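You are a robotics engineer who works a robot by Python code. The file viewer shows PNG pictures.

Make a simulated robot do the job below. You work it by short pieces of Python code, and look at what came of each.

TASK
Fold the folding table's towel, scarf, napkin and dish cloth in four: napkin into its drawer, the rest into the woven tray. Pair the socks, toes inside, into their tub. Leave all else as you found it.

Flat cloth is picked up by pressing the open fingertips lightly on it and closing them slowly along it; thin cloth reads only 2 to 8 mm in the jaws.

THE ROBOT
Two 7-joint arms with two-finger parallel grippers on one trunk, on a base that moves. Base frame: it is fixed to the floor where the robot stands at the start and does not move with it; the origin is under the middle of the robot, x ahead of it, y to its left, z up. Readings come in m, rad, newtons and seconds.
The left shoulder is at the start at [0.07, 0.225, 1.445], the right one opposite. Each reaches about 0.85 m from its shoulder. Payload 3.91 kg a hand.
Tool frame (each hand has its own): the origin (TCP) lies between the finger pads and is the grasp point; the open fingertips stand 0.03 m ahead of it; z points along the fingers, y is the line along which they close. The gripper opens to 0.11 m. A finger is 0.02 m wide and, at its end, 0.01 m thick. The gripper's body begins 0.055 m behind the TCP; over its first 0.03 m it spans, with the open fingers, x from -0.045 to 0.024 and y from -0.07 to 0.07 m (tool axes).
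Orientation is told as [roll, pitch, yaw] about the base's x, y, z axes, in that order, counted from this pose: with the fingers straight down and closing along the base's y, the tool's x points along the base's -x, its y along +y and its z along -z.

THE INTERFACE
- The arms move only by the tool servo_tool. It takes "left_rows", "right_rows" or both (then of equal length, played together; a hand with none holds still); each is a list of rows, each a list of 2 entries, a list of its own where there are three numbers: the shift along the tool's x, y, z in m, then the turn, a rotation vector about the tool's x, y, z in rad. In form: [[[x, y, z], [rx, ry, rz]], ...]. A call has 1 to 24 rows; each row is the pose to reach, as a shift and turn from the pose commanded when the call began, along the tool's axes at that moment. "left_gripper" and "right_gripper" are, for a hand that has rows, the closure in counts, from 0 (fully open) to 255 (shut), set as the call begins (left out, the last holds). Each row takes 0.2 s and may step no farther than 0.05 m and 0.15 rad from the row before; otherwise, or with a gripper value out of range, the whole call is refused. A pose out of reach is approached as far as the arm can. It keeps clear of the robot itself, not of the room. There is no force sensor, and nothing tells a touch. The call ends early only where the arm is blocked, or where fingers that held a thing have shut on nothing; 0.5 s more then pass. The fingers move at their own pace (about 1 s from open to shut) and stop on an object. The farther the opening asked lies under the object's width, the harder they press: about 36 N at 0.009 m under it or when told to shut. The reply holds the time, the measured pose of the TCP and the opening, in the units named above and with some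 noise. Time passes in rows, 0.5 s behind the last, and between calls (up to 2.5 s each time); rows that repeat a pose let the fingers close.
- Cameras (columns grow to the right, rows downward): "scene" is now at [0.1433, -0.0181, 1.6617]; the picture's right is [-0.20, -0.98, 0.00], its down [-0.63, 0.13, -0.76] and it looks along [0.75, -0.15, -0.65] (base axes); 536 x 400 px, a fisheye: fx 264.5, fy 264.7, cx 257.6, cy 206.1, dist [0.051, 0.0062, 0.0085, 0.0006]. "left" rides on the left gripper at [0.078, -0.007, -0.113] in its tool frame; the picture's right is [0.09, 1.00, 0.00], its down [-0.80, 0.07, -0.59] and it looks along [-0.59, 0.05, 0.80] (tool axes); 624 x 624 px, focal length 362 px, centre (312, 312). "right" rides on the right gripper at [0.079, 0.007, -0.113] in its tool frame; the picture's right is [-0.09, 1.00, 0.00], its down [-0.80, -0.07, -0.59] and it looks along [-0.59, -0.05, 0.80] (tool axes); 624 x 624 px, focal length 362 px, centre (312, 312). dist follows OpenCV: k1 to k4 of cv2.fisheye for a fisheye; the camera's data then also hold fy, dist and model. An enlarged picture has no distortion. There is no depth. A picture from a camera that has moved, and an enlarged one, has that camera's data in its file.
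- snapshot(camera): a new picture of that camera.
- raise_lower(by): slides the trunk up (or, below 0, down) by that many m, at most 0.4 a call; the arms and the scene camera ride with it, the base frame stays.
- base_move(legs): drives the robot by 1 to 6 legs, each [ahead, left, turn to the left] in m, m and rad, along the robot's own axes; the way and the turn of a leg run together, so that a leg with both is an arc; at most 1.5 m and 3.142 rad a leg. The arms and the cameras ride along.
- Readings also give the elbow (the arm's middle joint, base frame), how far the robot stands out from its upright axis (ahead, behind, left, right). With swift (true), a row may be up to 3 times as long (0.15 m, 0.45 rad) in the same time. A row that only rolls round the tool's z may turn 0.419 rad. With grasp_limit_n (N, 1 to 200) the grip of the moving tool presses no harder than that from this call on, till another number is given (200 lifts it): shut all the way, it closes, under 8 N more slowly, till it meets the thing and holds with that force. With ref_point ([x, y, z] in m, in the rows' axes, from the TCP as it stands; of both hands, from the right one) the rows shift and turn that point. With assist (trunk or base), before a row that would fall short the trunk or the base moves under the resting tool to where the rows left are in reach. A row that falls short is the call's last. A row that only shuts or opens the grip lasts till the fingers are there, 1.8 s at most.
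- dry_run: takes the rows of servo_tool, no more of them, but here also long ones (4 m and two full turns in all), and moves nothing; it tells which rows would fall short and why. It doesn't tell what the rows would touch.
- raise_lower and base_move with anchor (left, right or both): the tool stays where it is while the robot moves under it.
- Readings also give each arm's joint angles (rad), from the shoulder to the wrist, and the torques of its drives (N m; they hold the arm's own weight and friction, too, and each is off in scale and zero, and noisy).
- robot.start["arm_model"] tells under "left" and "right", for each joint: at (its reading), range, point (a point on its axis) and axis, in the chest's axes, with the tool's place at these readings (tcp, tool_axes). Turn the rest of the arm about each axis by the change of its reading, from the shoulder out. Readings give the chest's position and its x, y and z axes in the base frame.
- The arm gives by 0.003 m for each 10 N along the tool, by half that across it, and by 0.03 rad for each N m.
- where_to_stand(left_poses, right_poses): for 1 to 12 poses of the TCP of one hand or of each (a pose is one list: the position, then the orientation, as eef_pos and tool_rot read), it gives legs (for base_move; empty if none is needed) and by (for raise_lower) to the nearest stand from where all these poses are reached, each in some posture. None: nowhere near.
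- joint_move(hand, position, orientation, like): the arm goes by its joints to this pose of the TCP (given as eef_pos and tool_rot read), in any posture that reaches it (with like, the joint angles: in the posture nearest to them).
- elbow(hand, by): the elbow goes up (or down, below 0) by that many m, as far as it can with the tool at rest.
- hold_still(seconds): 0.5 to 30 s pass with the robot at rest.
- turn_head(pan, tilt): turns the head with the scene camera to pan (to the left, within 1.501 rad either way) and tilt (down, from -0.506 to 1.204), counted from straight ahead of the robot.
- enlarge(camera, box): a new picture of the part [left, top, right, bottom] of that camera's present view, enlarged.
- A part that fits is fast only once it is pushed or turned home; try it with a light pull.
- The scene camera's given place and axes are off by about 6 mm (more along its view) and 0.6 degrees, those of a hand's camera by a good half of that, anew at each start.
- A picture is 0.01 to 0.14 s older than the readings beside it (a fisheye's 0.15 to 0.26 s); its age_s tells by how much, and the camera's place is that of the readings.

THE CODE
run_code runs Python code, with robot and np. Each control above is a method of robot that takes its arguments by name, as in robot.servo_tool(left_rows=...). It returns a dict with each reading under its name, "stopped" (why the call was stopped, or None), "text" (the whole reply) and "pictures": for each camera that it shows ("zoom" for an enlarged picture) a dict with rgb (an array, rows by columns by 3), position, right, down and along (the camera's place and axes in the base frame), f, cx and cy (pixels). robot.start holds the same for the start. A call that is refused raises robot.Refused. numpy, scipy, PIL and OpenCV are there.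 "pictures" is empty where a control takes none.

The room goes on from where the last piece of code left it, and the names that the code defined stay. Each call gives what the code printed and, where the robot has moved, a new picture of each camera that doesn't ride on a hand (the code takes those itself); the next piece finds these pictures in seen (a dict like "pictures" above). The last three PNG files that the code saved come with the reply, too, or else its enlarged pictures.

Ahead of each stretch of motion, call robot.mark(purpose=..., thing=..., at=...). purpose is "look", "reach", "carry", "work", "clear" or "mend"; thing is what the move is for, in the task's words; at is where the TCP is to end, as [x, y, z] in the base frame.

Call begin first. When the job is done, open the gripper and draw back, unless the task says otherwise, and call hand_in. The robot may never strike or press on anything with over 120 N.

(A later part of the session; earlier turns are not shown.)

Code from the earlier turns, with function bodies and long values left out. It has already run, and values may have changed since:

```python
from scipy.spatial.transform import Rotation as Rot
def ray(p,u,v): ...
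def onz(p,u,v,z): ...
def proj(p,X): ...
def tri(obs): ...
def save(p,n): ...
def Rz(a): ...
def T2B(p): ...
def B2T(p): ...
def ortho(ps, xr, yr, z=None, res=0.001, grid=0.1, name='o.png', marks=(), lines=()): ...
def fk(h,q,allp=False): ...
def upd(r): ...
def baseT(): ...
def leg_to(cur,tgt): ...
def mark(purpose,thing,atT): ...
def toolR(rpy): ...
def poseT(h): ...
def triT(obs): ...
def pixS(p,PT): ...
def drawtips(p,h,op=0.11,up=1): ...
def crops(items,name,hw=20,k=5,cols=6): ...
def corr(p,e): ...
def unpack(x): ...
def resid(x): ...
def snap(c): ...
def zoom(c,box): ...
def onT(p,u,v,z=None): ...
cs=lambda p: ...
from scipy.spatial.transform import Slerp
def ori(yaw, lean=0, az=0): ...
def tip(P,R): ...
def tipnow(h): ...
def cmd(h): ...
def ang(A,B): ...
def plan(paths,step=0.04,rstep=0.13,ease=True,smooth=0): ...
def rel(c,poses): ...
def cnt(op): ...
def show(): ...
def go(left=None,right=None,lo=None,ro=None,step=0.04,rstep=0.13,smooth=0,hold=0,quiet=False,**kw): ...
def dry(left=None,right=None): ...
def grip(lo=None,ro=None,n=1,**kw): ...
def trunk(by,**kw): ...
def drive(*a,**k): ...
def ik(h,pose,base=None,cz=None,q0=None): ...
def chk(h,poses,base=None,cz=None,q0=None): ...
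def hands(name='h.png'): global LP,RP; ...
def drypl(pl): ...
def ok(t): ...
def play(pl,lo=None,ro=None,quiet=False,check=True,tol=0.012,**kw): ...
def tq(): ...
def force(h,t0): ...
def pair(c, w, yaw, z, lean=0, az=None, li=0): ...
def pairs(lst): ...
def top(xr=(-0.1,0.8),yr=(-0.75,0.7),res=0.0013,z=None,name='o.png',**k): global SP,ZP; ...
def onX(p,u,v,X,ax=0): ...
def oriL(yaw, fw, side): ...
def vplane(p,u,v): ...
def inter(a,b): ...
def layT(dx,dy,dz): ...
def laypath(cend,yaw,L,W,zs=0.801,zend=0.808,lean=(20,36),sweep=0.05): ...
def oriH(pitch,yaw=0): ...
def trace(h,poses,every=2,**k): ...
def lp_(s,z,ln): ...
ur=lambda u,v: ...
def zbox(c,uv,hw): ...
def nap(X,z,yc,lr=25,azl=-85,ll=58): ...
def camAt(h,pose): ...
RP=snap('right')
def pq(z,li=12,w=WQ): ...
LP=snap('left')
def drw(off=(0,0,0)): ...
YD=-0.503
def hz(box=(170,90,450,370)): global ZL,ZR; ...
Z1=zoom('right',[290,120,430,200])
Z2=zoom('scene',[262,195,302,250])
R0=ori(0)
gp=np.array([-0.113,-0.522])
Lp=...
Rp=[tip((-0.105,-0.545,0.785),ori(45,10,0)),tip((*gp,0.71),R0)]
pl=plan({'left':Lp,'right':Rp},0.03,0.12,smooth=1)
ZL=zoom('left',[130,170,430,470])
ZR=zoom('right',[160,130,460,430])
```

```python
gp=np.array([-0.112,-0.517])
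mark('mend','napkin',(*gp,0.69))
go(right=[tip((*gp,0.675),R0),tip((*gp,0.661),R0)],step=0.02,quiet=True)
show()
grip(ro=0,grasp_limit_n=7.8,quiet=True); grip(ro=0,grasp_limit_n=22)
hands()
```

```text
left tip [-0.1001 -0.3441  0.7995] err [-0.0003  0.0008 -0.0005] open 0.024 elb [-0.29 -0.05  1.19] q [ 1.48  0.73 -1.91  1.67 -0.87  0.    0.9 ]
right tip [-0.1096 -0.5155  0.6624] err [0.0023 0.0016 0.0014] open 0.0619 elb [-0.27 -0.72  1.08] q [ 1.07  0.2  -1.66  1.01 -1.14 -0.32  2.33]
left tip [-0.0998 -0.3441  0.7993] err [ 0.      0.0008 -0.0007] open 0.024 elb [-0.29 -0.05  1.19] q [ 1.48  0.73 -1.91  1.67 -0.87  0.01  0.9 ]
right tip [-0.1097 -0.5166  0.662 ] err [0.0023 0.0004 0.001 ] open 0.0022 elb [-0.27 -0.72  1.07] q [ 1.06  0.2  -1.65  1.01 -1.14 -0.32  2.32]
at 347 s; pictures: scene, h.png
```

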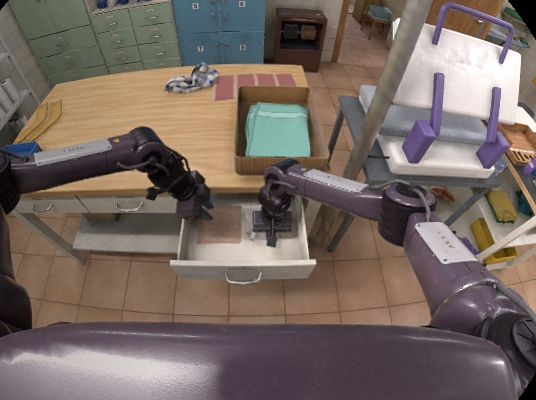

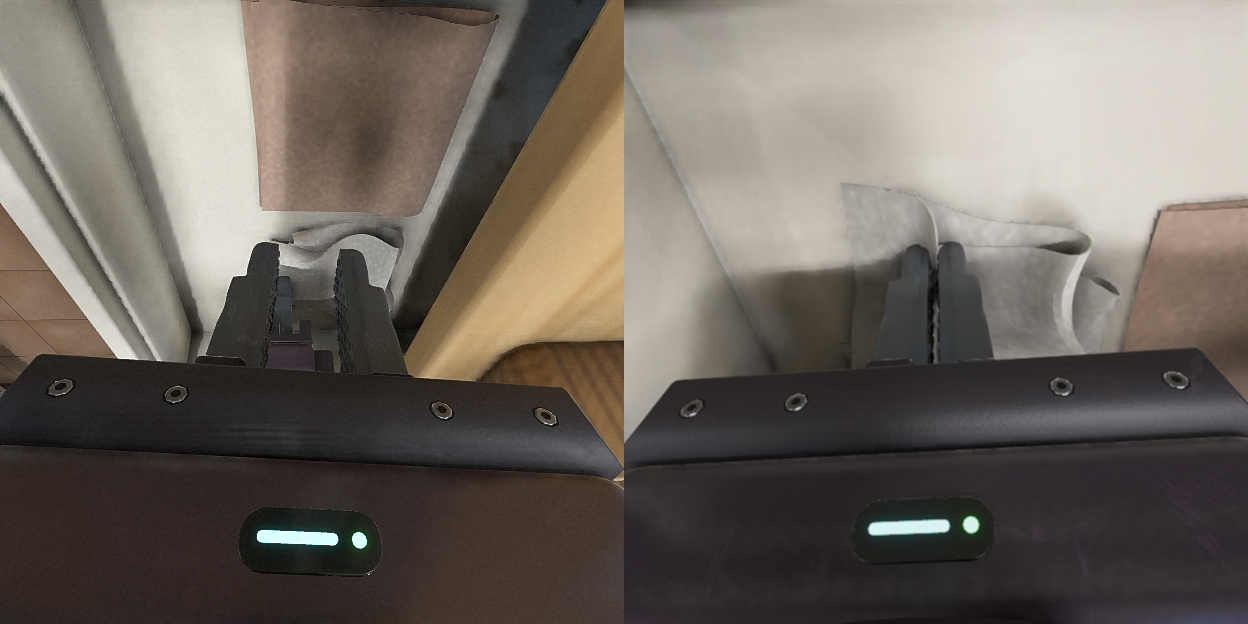

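```python
mark('mend','napkin',(-0.07,-0.517,0.78))
go(right=[tip((-0.10,-0.517,0.70),R0),tip((-0.072,-0.517,0.745),R0)],step=0.025,smooth=1)
hands()
ZR=zoom('right',[170,70,470,370]); ZS=zoom('scene',[225,190,315,270]); save(ZR,'z.png'); save(ZS,'zs.png')
```

```text
left tip [-0.0996 -0.3441  0.7992] err [ 0.0003  0.0008 -0.0008] open 0.024 elb [-0.29 -0.05  1.19] q [ 1.48  0.73 -1.91  1.67 -0.87  0.    0.9 ]
right tip [-0.0702 -0.5163  0.7433] err [ 0.0018  0.0008 -0.0017] open 0.0024 elb [-0.25 -0.73  1.12] q [ 1.21  0.21 -1.59  1.04 -1.3  -0.26  2.37]
at 349 s; pictures: scene, h.png, z.png, zs.png
```

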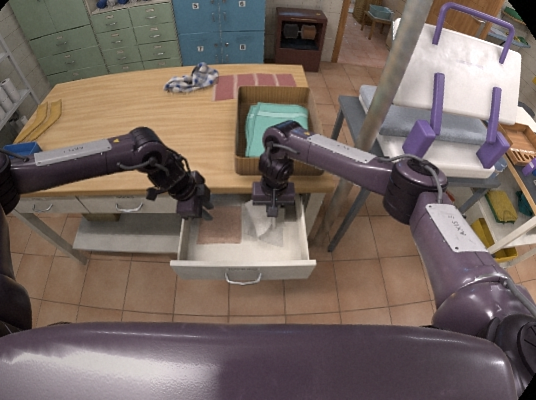

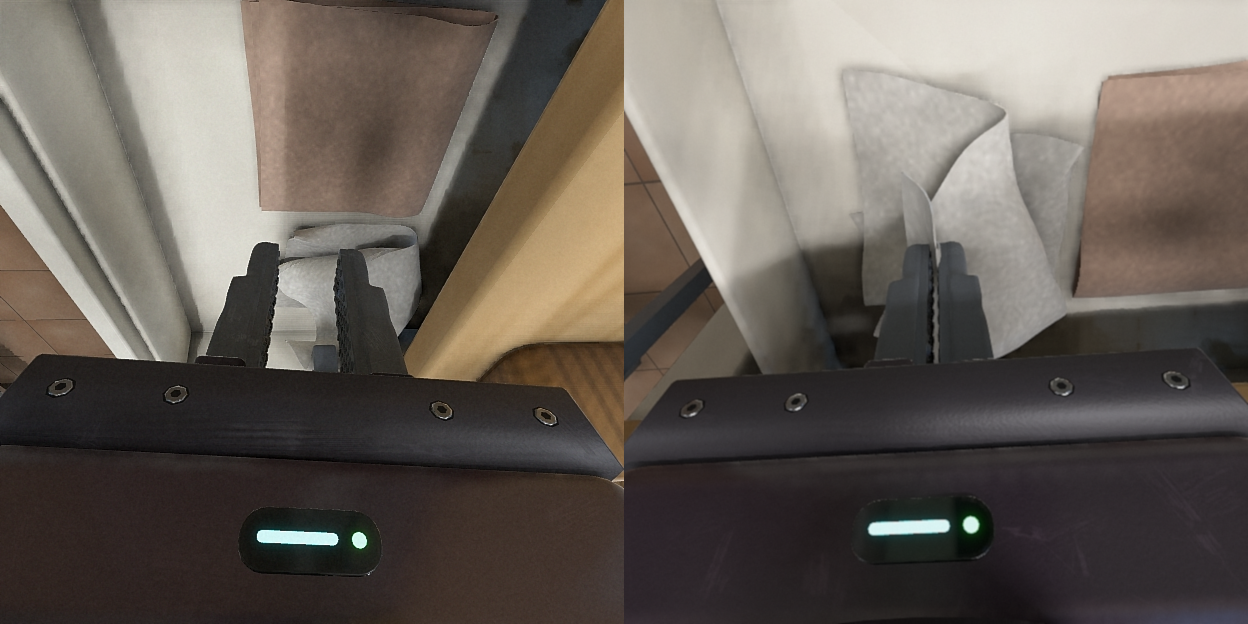

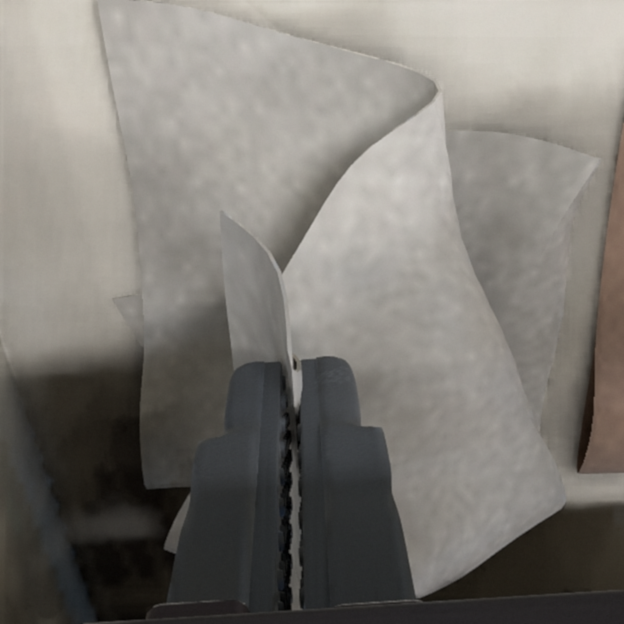

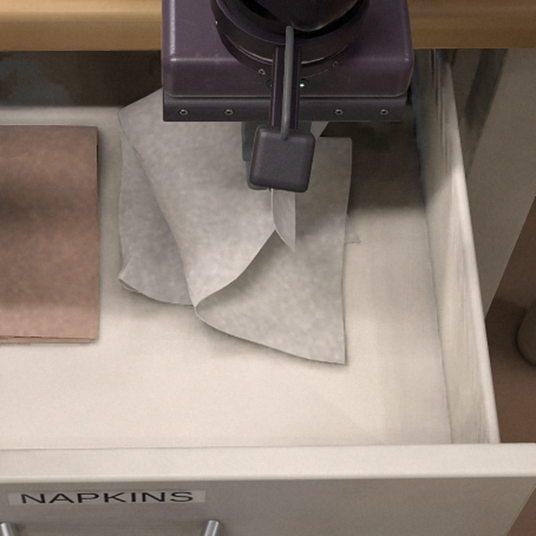

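```python
mark('mend','napkin',(*gp,0.69))
go(right=[tip((-0.10,-0.517,0.705),R0),tip((-0.115,-0.517,0.675),R0),tip((-0.115,-0.517,0.661),R0)],step=0.025,smooth=1,quiet=True)
grip(ro=0.064,grasp_limit_n=22)
hands()
ZR=zoom('right',[170,100,520,400]); save(ZR,'z.png')
```

```text
left tip [-0.0997 -0.3443  0.7993] err [ 0.0001  0.0006 -0.0007] open 0.024 elb [-0.29 -0.05  1.19] q [ 1.48  0.73 -1.91  1.66 -0.87  0.01  0.9 ]
right tip [-0.1121 -0.5166  0.6619] err [0.0027 0.0002 0.0009] open 0.0636 elb [-0.28 -0.73  1.07] q [ 1.05  0.22 -1.64  1.03 -1.13 -0.34  2.33]
at 352 s; pictures: scene, h.png, z.png
```

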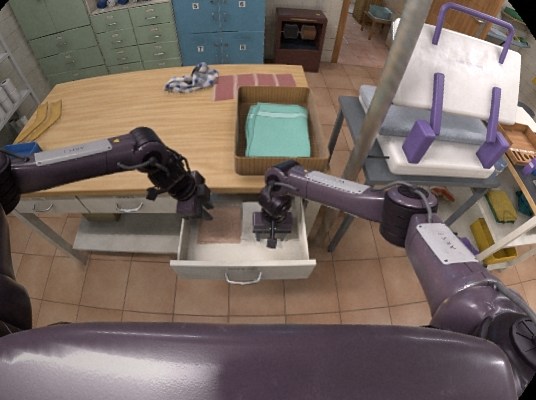

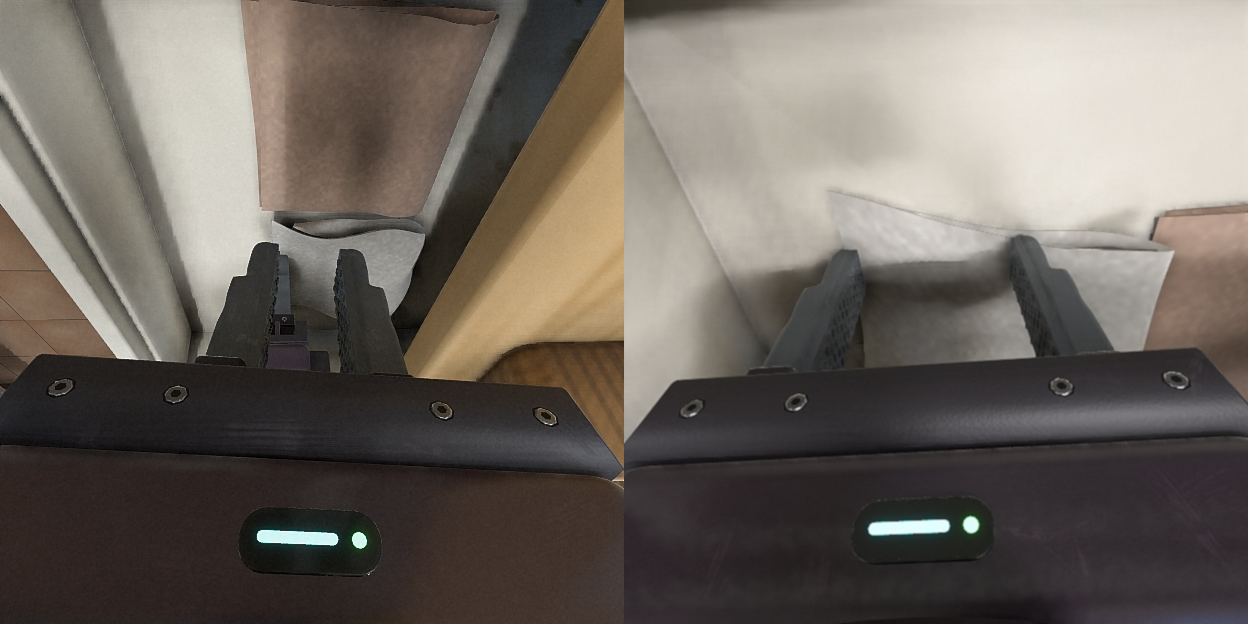

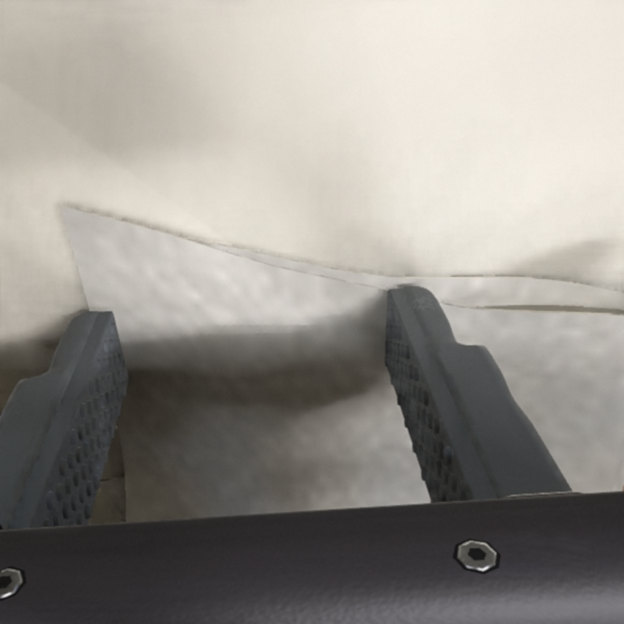

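```python
mark('mend','napkin',(-0.07,-0.517,0.69))
t0=tq()
go(right=[tip((-0.095,-0.517,0.6618),ori(7,6,7))],step=0.012)
print(force('right',t0))
hands()
ZR=zoom('right',[170,100,570,400]); ZL=zoom('left',[230,180,450,340]); save(ZR,'z.png');save(ZL,'zl.png')
```

```text
left tip [-0.0997 -0.3438  0.7991] err [ 0.0002  0.0011 -0.0009] open 0.024 elb [-0.29 -0.05  1.19] q [ 1.48  0.73 -1.91  1.66 -0.87  0.    0.9 ]
right tip [-0.0943 -0.5154  0.6624] err [0.0007 0.0016 0.0006] open 0.0638 elb [-0.27 -0.74  1.08] q [ 1.08  0.24 -1.71  1.09 -1.02 -0.36  2.23]
[-1.3  2.7 -2.7]
at 353 s; pictures: scene, h.png, z.png, zl.png
```

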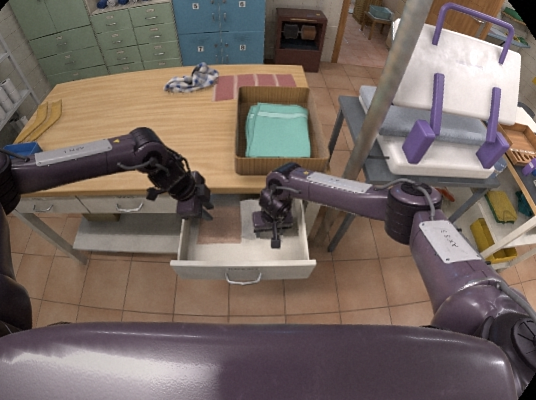

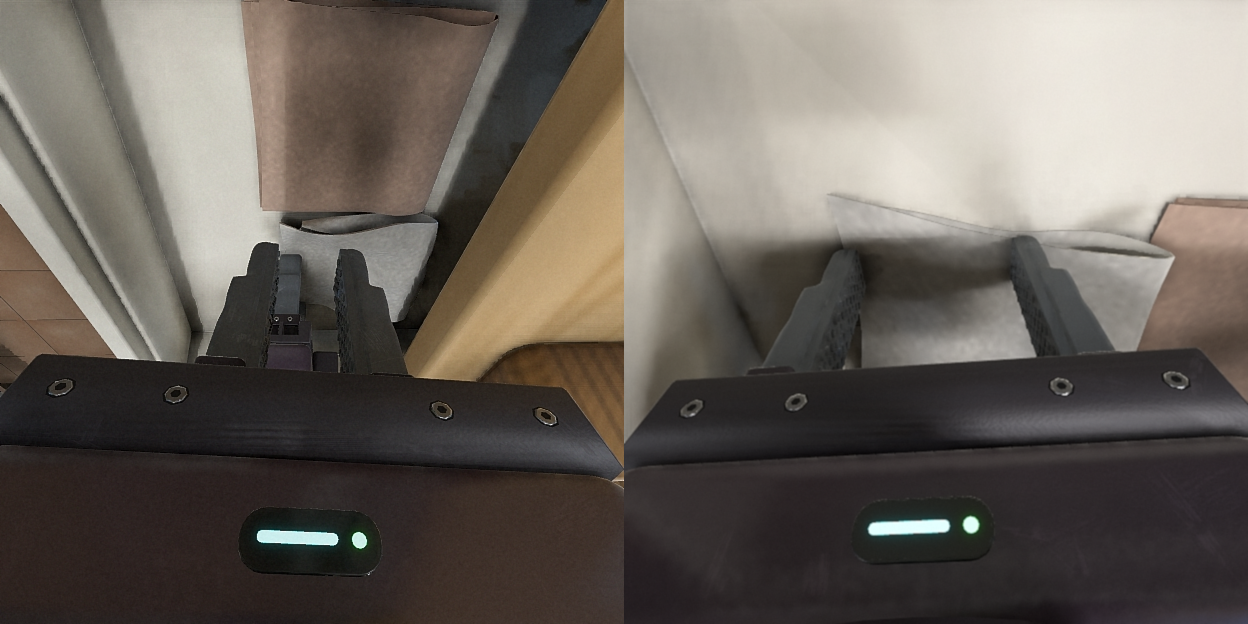

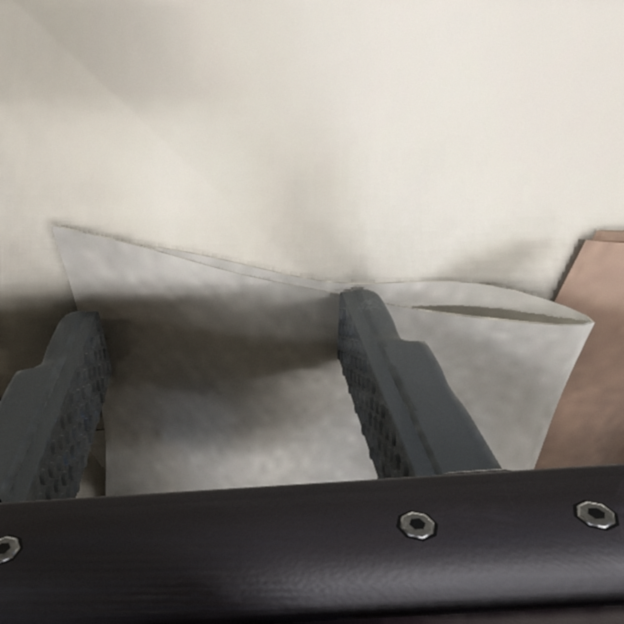

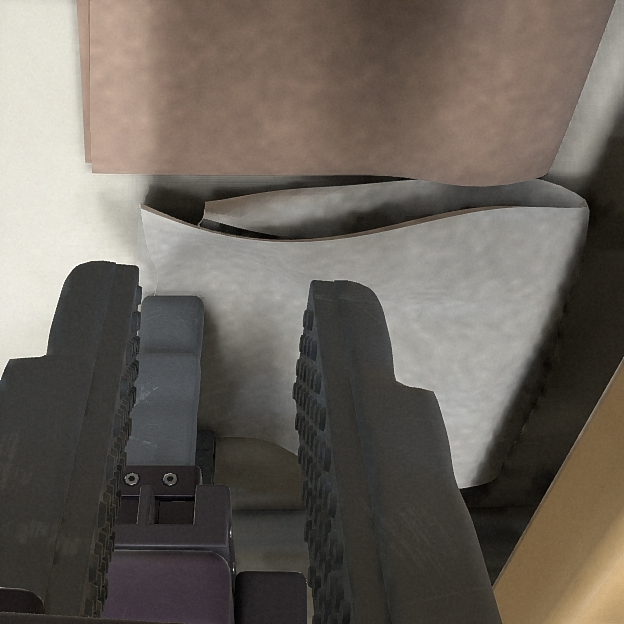

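```python
Z1=zoom('right',[190,270,290,370]); save(Z1,'z1.png')
print(np.round(onT(ZR,100,430,0.661),3), 'top corner',np.round(onT(ZR,52,225,0.661),3))
print('lower tube end',np.round(onT(ZL,205,203,0.672),3),'upper',np.round(onT(ZL,141,205,0.682),3),'crease left',np.round(onT(ZL,588,207,0.69),3))
ZS=zoom('scene',[235,190,315,260]); save(ZS,'zs.png')
```

```text
[-0.054 -0.554  0.661] top corner [-0.125 -0.558  0.661]
lower tube end [-0.091 -0.426  0.672] upper [-0.11  -0.419  0.682] crease left [ 0.015 -0.409  0.69 ]
at 353 s; pictures: z1.png, zs.png
```

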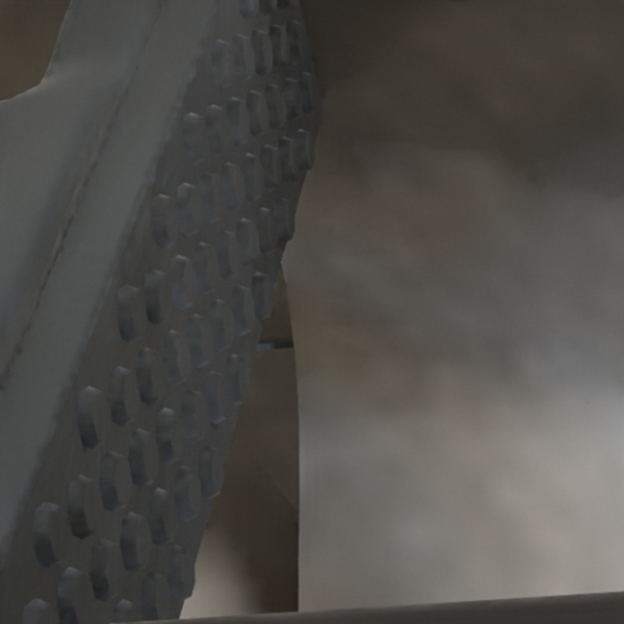

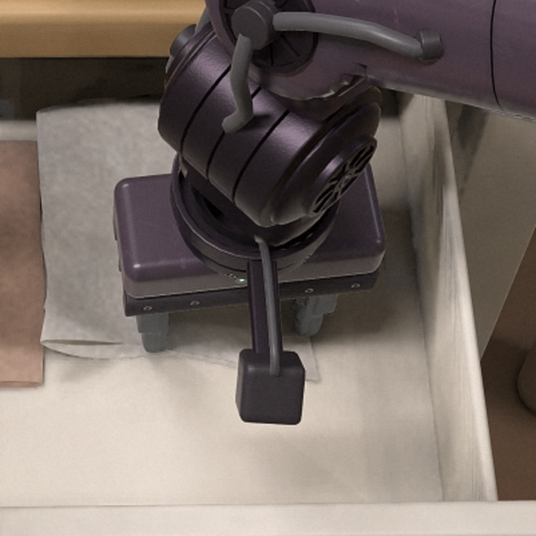

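```python
def camat(h,pose,pic):
    # camera (table frame) that the hand would have at pose, from the present picture pic
    p0,R0_=poseT(h); M=np.array([pic['right'],pic['down'],pic['along']]).T
    Rt=np.array([B2T(np.array(pic['position'])+M[:,k])-B2T(np.array(pic['position'])) for k in range(3)]).T
    c=R0_.T@(B2T(np.array(pic['position']))-p0); Rc=R0_.T@Rt
    return pose[0]+pose[1]@c,pose[1]@Rc
Zt=zoom('left',(130,90,490,450))
c,Rc=camat('left',pair((-0.042,YD),0.10,0,0.679,31,0,12)[0],Zt)
for u,v in[(500,428),(624,180),(415,465),(460,120),(405,440)]:
    d=Rc@[(u-Zt['cx'])/Zt['f'],(v-Zt['cy'])/Zt['f'],1]; print(np.round(c+d*(0.659-c[2])/d[2],3))
```

```text
[ 0.107 -0.613  0.659]
[ 0.106 -0.46   0.659]
[ 0.047 -0.61   0.659]
[ 0.014 -0.422  0.659]
[ 0.033 -0.58   0.659]
at 353 s; pictures: 745_zoom.png
```

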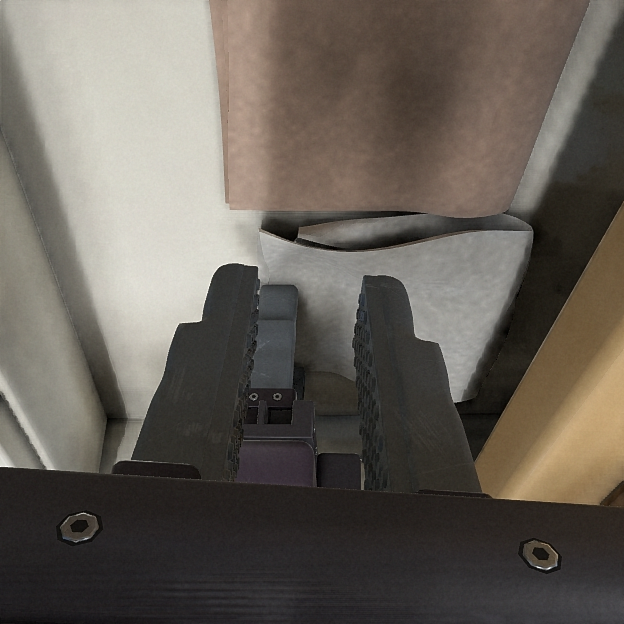

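```python
def ztip(l,base=0.6612): return base+0.01*np.sin(np.radians(abs(l)))
mark('mend','napkin',(-0.125,-0.51,0.69))
go(right=[tip((-0.092,-0.515,0.685),ori(7,8,7)),tip((-0.05,-0.497,0.70),ori(7,19,7)),tip((-0.042,-0.495,0.68),ori(7,19,7)),tip((-0.042,-0.495,ztip(19)),ori(7,19,7))],step=0.025,smooth=1,quiet=True)
path=[tip((x,y,ztip(l)),ori(yw,l,yw)) for x,y,l,yw in[(-0.07,-0.50,12,4),(-0.10,-0.506,4,1),(-0.124,-0.51,0,-2)]]
go(right=path,step=0.015)
hands()
ZS=zoom('scene',[225,190,315,270]); save(ZS,'zs.png')
```

```text
left tip [-0.0996 -0.3438  0.7991] err [ 0.0003  0.0011 -0.0009] open 0.024 elb [-0.29 -0.05  1.19] q [ 1.48  0.73 -1.91  1.66 -0.87  0.    0.9 ]
right tip [-0.1203 -0.5084  0.6627] err [0.0035 0.0017 0.0015] open 0.0641 elb [-0.28 -0.73  1.07] q [ 1.03  0.21 -1.61  1.06 -1.15 -0.39  2.37]
at 356 s; pictures: scene, h.png, zs.png
```

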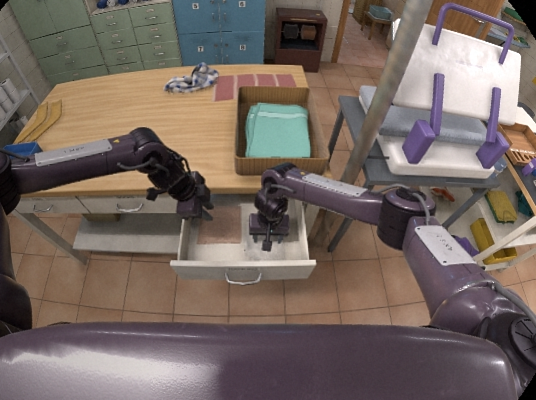

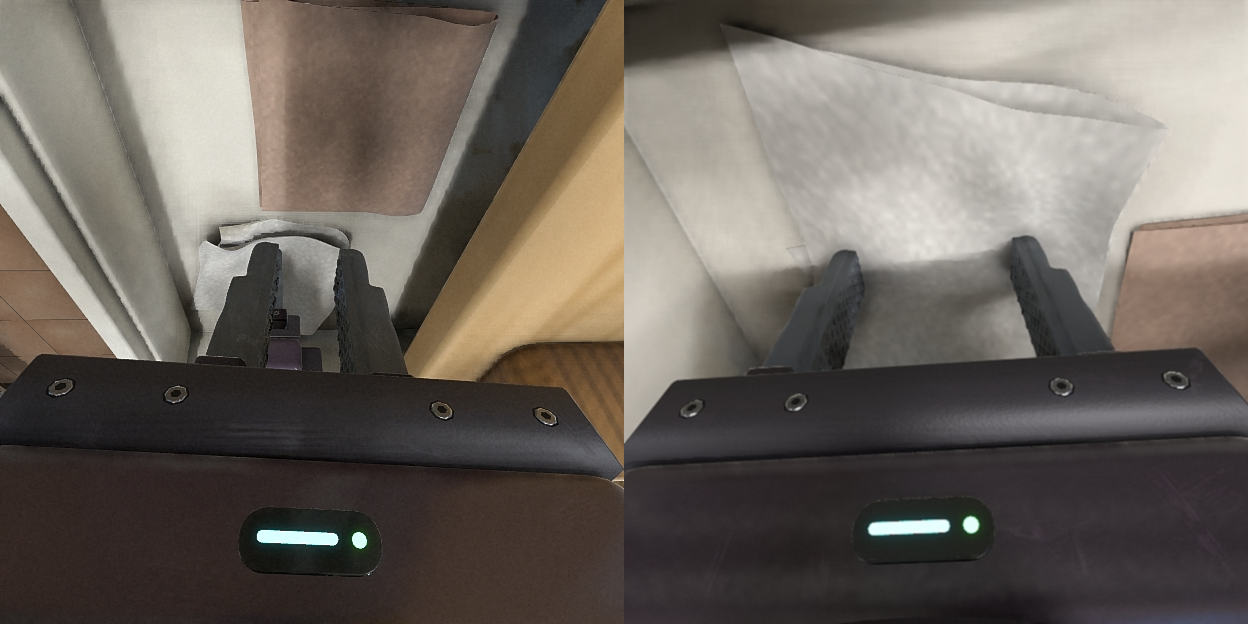

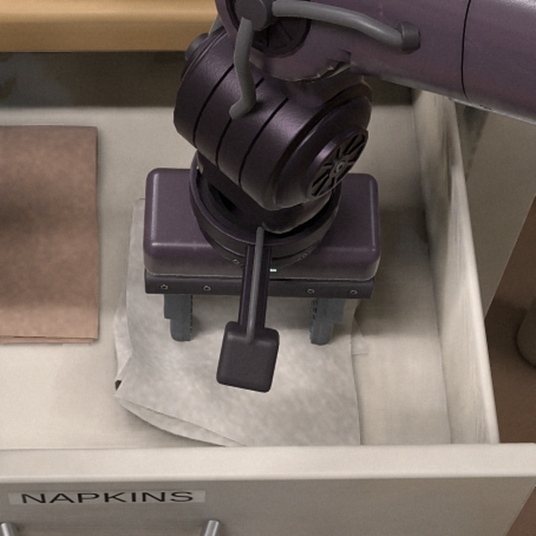

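```python
YD=-0.503
mark('mend','napkin',(-0.09,YD,0.79))
Lq,Rq=pair((-0.095,YD),0.096,0,0.765,8,0,12)
Rp=[tip((-0.122,-0.51,0.70),ori(0)),tip((-0.118,-0.53,0.745),ori(25,2,0)),tip((-0.11,-0.55,0.765),ori(70,5,0)),Rq]
l0=cmd('left')
Lp=[l0,l0,(0.6*l0[0]+0.4*Lq[0]+[0,0,0.008],l0[1]),Lq]
pl=plan({'left':Lp,'right':Rp},0.03,0.14,smooth=1)
print(len(pl['left']),drypl(pl))
def corners(pose):
    p,r=pose; return np.array([p+r@np.array([sx,s*0.07,-d]) for s in(1,-1) for d in(0.055,0.085) for sx in(-0.045,0.024)])
for a,b in zip(pl['left'],pl['right']):
    A=corners(a);B=corners(b); print('gapY %.3f'%(A[:,1].min()-B[:,1].max()),'R xmax %.3f ymin %.3f zmin %.3f'%(B[:,0].max(),B[:,1].min(),B[:,2].min()))
```

```text
15 every row is in reach
gapY 0.078 R xmax -0.077 ymin -0.581 zmin 0.763
gapY 0.080 R xmax -0.076 ymin -0.582 zmin 0.783
gapY 0.079 R xmax -0.067 ymin -0.589 zmin 0.799
gapY 0.081 R xmax -0.059 ymin -0.596 zmin 0.812
gapY 0.083 R xmax -0.052 ymin -0.602 zmin 0.823
gapY 0.081 R xmax -0.046 ymin -0.605 zmin 0.829
gapY 0.078 R xmax -0.042 ymin -0.605 zmin 0.832
gapY 0.075 R xmax -0.038 ymin -0.605 zmin 0.835
gapY 0.074 R xmax -0.036 ymin -0.604 zmin 0.837
gapY 0.075 R xmax -0.035 ymin -0.601 zmin 0.840
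gapY 0.074 R xmax -0.035 ymin -0.598 zmin 0.842
gapY 0.068 R xmax -0.036 ymin -0.597 zmin 0.841
gapY 0.058 R xmax -0.037 ymin -0.598 zmin 0.838
gapY 0.050 R xmax -0.038 ymin -0.598 zmin 0.835
gapY 0.043 R xmax -0.037 ymin -0.598 zmin 0.833
at 356 s; pictures: scene
```

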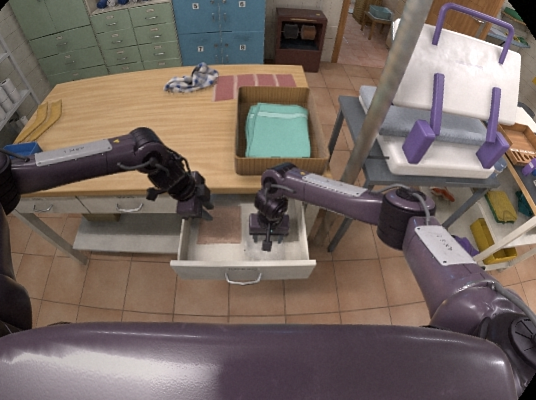

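```python
play(pl,lo=0.075,ro=0.075)
hands()
ZL=zoom('left',[160,60,460,360]); ZR=zoom('right',[160,60,460,360]); save(np.hstack([ZL['rgb'],ZR['rgb']]),'z.png')
ZS=zoom('scene',[225,190,315,270]); save(ZS,'zs.png')
```

```text
left tip [-0.0945 -0.4534  0.7646] err [ 0.0006  0.0016 -0.0004] open 0.0754 elb [-0.24 -0.15  1.17] q [ 1.4   0.34 -1.91  1.47 -0.91 -0.15  1.09]
right tip [-0.0941 -0.5497  0.7633] err [ 0.0008  0.0015 -0.0017] open 0.0749 elb [-0.28 -0.83  1.16] q [ 1.35  0.59 -1.83  1.57 -0.94 -0.18  0.9 ]
at 360 s; pictures: scene, h.png, z.png, zs.png
```

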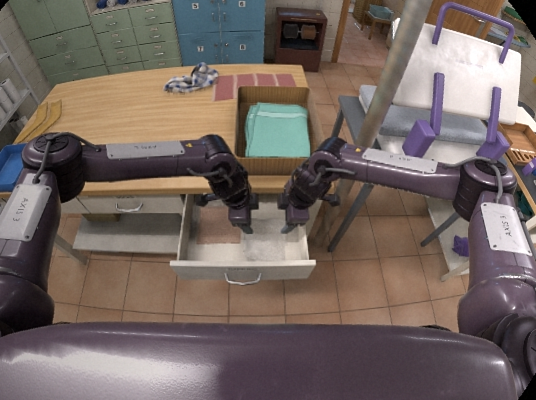

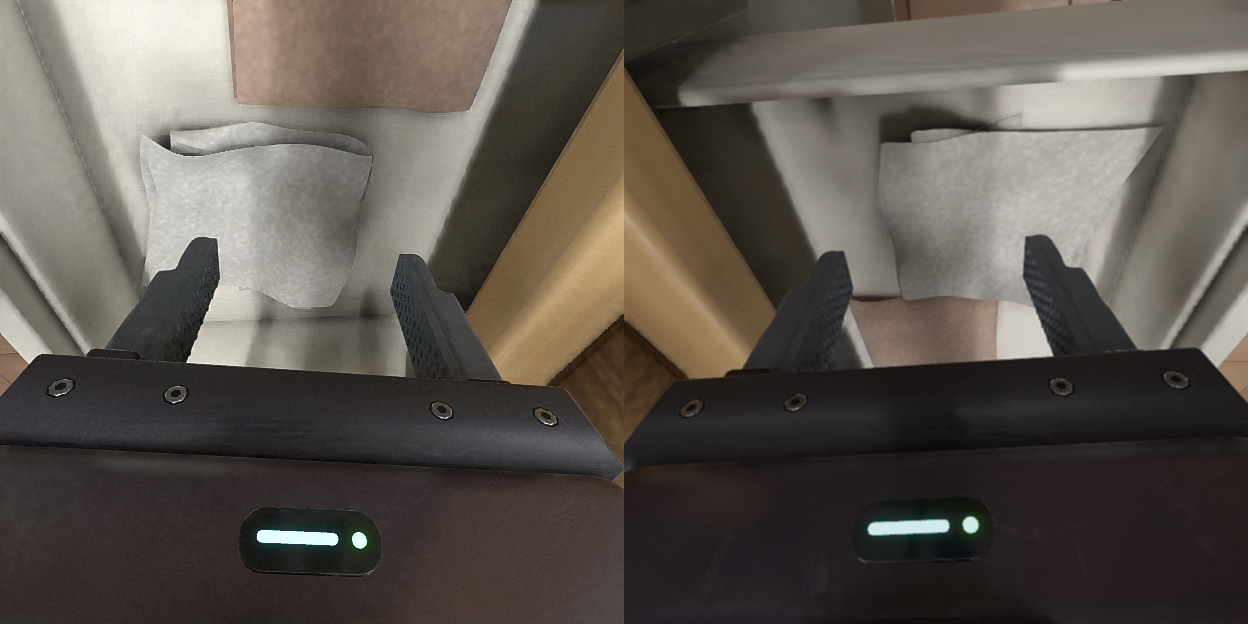

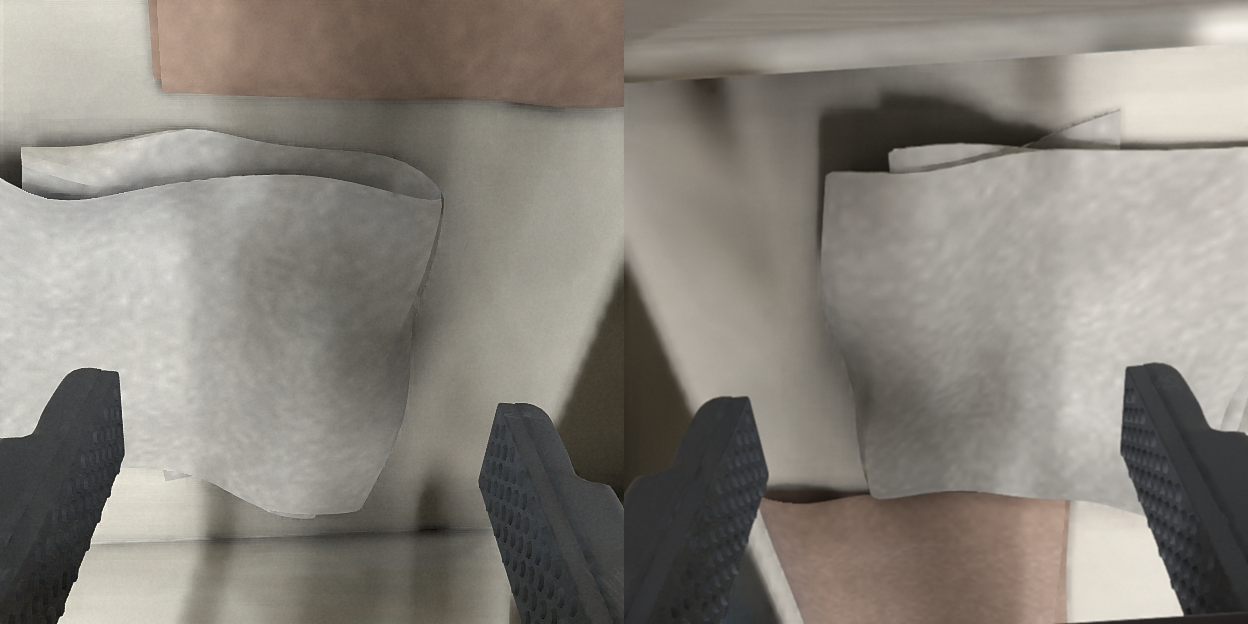

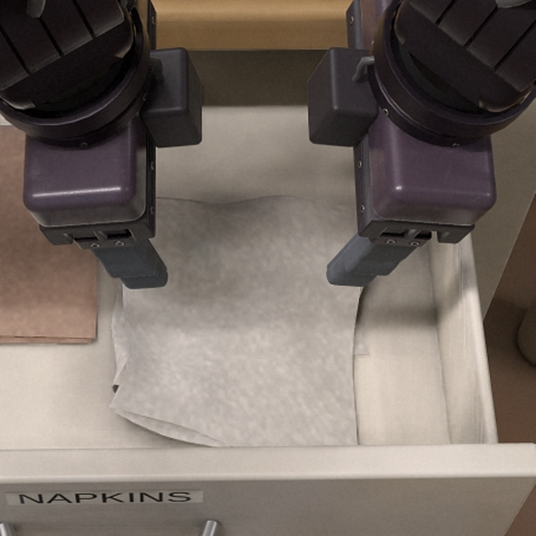

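```python
print('crease L',triT([(ZL,443,197),(ZR,872-624,497)]))
print('crease R',triT([(ZL,361,510),(ZR,826-624,173)]))
print('inner crease R',triT([(ZL,315,518),(ZR,889-624,152)]))
print('lower corner',triT([(ZL,163,481),(ZR,1120-624,109)]))
print('top corner',np.round(onT(RP,1162-624,127,0.661),3))
print('tube ends',np.round(onT(LP,141,134,0.682),3),np.round(onT(LP,171,131,0.67),3))
Z1=zoom('right',[270,90,420,170]); Z2=zoom('left',[215,265,275,315]); save(np.hstack([Z1['rgb'],Z2['rgb']]),'z1.png')
```

```text
crease L (array([-0.0473, -0.4409,  0.6818]), array([0.0007, 0.0007]))
crease R (array([-0.0547, -0.5696,  0.6833]), array([0., 0.]))
inner crease R (array([-0.0729, -0.5742,  0.6828]), array([0.0003, 0.0003]))
lower corner (array([-0.1335, -0.5738,  0.6599]), array([0.0007, 0.0007]))
top corner [-0.209 -0.563  0.661]
tube ends [-0.174 -0.433  0.682] [-0.162 -0.436  0.67 ]
at 360 s; pictures: z1.png
```

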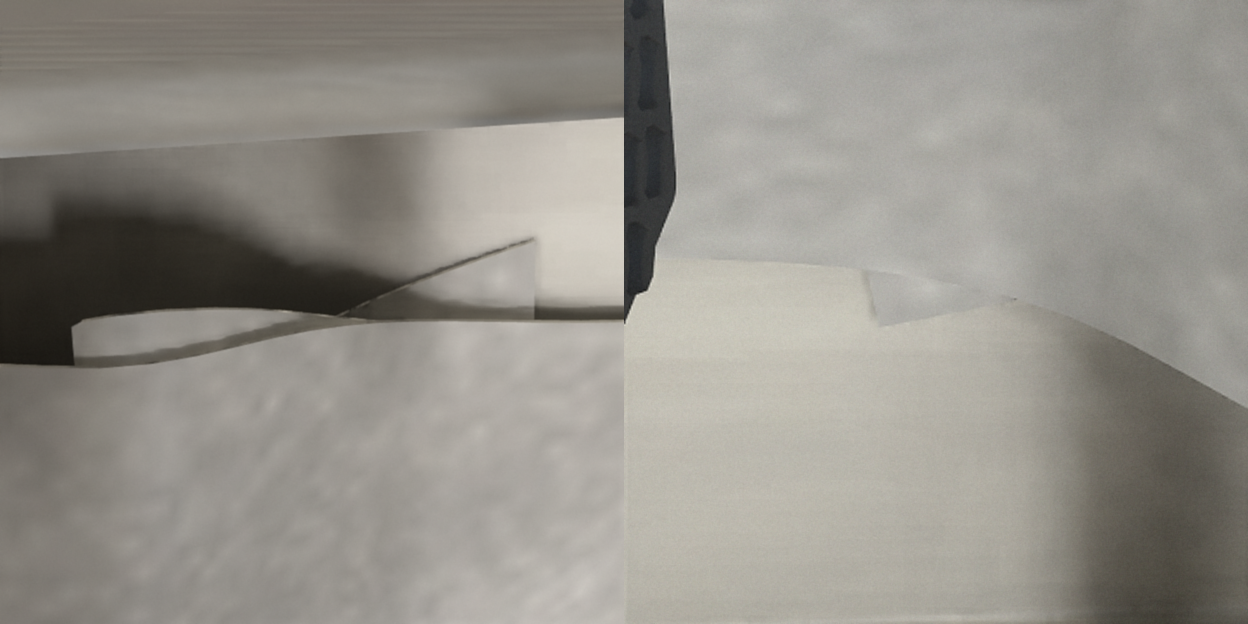

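```python
ZL=zoom('left',[130,85,390,200]); ZS=zoom('scene',[228,212,272,262]); save(ZL,'zl.png'); save(ZS,'zs.png'); print(ZL['rgb'].shape,ZS['rgb'].shape)
```

```text
(624, 624, 3) (536, 536, 3)
at 360 s; pictures: zl.png, zs.png
```

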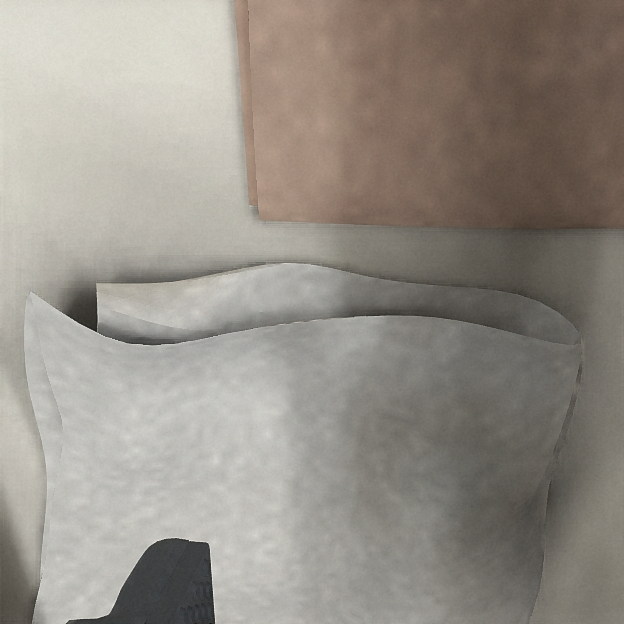

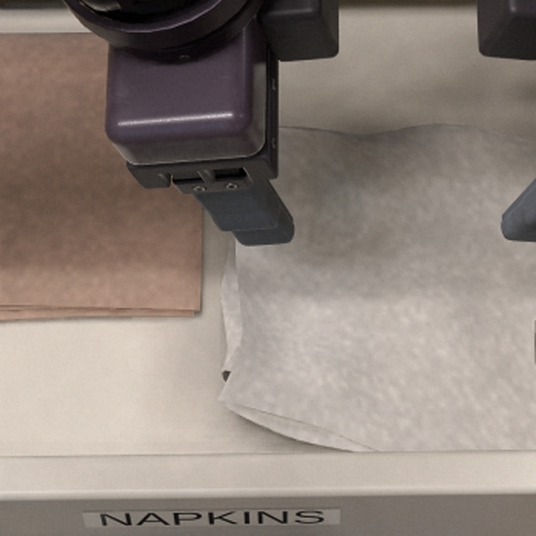

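```python
def curve3(pa,A,pb,B):
    # for each point of A in picture pa: best match along polyline B in pb
    B=np.array(B,float); t=np.linspace(0,len(B)-1,120); Bi=np.stack([np.interp(t,range(len(B)),B[:,k]) for k in(0,1)],1)
    for u,v in A:
        r=[triT([(pa,u,v),(pb,*b)]) for b in Bi]; i=int(np.argmin([x[1].max() for x in r])); print((u,v),r[i][0],r[i][1].max(),i)
print('brown corner',triT([(ZL,260,219),(ZS,200,310)]),triT([(ZL,249,204),(ZS,195,316)]))
print('lower');curve3(ZL,[(97,283),(170,281),(290,263),(360,275)],ZS,[(222,372),(228,345),(220,290),(227,260),(235,240)])
print('upper');curve3(ZL,[(32,292),(150,345),(280,325),(390,316)],ZS,[(218,400),(232,370),(243,335),(238,290),(236,245)])
print([np.round(onT(ZL,u,v,z),3) for u,v in[(440,286),(515,293)] for z in(0.662,0.67)])
```

```text
brown corner (array([-0.1241, -0.4256,  0.6581]), array([0.0006, 0.0006])) (array([-0.1263, -0.4233,  0.6565]), array([0.0009, 0.0009]))
lower
(97, 283) [-0.1598 -0.4352  0.6755] 0.0016 0
(170, 281) [-0.1463 -0.4375  0.664 ] 0.0001 19
(290, 263) [-0.118  -0.4349  0.6574] 0.0001 55
(360, 275) [-0.1008 -0.4369  0.6581] 0.0 89
upper
(32, 292) [-0.1732 -0.4346  0.6806] 0.0007 0
(150, 345) [-0.1501 -0.4438  0.6834] 0.0 52
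(280, 325) [-0.1207 -0.4422  0.6751] 0.0 92
(390, 316) [-0.0952 -0.4421  0.6651] 0.0021 119
[array([-0.081, -0.437,  0.662]), array([-0.082, -0.434,  0.67 ]), array([-0.062, -0.438,  0.662]), array([-0.064, -0.435,  0.67 ])]
at 360 s; pictures: none, as the robot has not moved
```

```python
R9=ori(90)
mark('mend','napkin',(-0.088,-0.50,0.69))
l0=cmd('left'); l1=tip((-0.115,-0.35,0.79),pair((0,0),0.1,0,0,0,0,22)[0][1])
lm=(0.3*l0[0]+0.7*l1[0],Slerp([0,1],Rot.from_matrix([l0[1],l1[1]]))(0.7).as_matrix())
go(left=[lm,l1,l1],right=[tip((-0.115,-0.52,0.735),pair((0,0),0.1,0,0,3,0,5)[1][1]),tip((-0.134,-0.498,0.69),R9),tip((-0.134,-0.498,0.6615),R9)],ro=0.022,step=0.025,smooth=1,quiet=True)
go(right=tip((-0.088,-0.50,0.6612),R9),step=0.015,quiet=True)
go(right=[tip((-0.092,-0.50,0.685),R9),tip((-0.125,-0.50,0.705),R9)],ro=0.022,step=0.025,smooth=1)
hands()
ZR=zoom('right',[200,100,520,420]); ZS=zoom('scene',[225,190,315,270]); save(ZR,'z.png'); save(ZS,'zs.png')
```

```text
left tip [-0.1138 -0.3493  0.7894] err [ 0.0013  0.0007 -0.0006] open 0.0754 elb [-0.29 -0.05  1.18] q [ 1.44  0.74 -1.91  1.62 -0.86  0.13  0.89]
right tip [-0.1235 -0.4986  0.7029] err [ 0.0014  0.0016 -0.0021] open 0.0211 elb [-0.25 -0.72  1.13] q [ 1.27  0.2  -1.89  1.22 -1.12 -0.17  1.03]
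at 366 s; pictures: scene, h.png, z.png, zs.png
```

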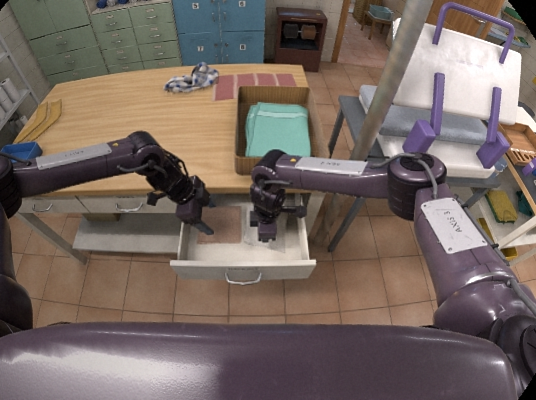

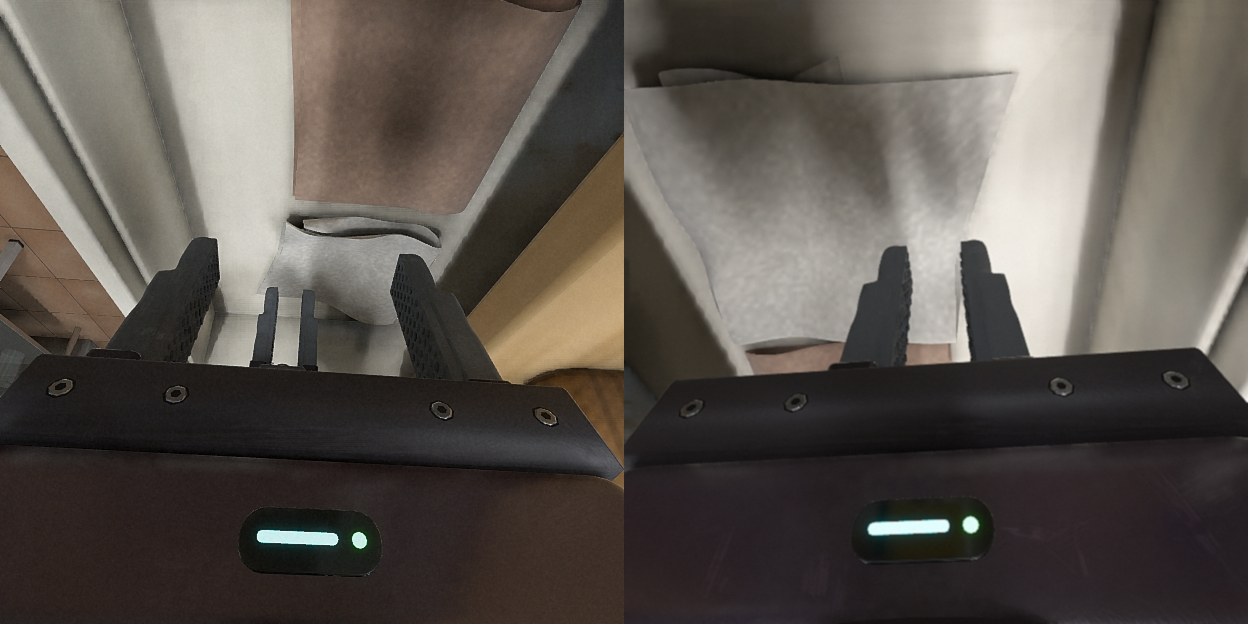

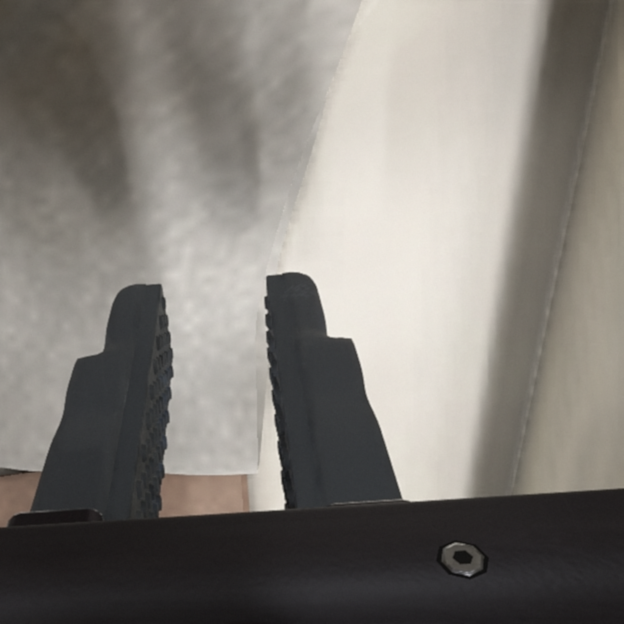

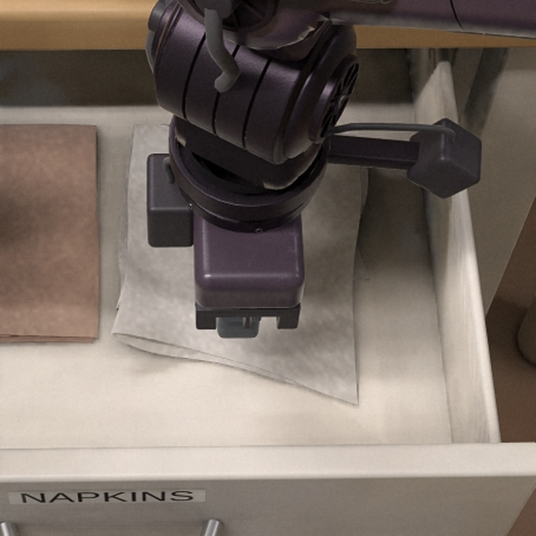

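```python
Z1=zoom('right',[280,60,420,330])
ortho([Z1],(-0.18,-0.10),(-0.58,-0.42),z=0.6605,res=0.0002,grid=0.01,name='o.png')
print('lower corner',np.round(onT(RP,836-624,57,0.66),3),'lower tube end',np.round(onT(LP,304,218,0.675),3),'upper',np.round(onT(LP,287,222,0.68),3))
```

```text
lower corner [-0.087 -0.576  0.66 ] lower tube end [-0.116 -0.431  0.675] upper [-0.129 -0.432  0.68 ]
at 366 s; pictures: o.png
```

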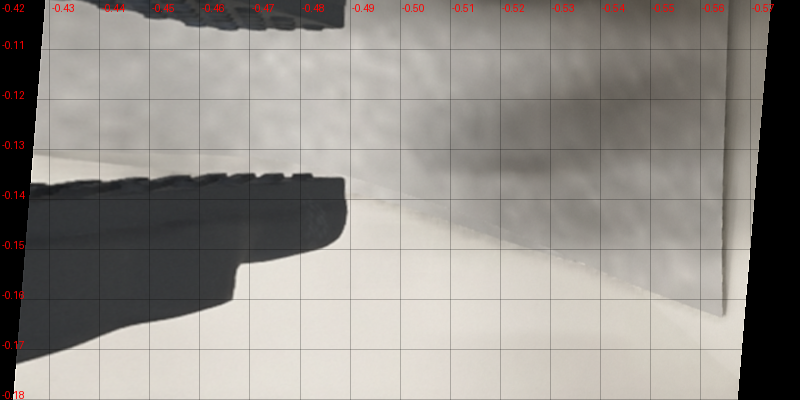

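```python
az=-17; d=np.array([np.cos(np.radians(az)),np.sin(np.radians(az))])
hem=np.array([-0.1435,-0.505]); o0=0.036
Rg=ori(90+az,2.5,az)
c0=hem+d*(o0/2-0.001)
mark('mend','napkin',(*c0,0.69))
go(right=[tip((*c0,0.68),Rg),tip((*c0,0.6602),Rg)],ro=o0,step=0.015,hold=1)
ZR=zoom('right',[200,130,460,390]); save(ZR,'z.png')
```

```text
left tip [-0.1143 -0.3495  0.7899] err [ 0.0006  0.0006 -0.0001] open 0.0754 elb [-0.29 -0.05  1.18] q [ 1.44  0.73 -1.91  1.62 -0.85  0.13  0.88]
right tip [-0.1252 -0.5087  0.6616] err [0.002  0.0014 0.0014] open 0.036 elb [-0.26 -0.73  1.1 ] q [ 1.16  0.2  -1.86  1.15 -1.05 -0.27  1.23]
at 368 s; pictures: scene, z.png
```

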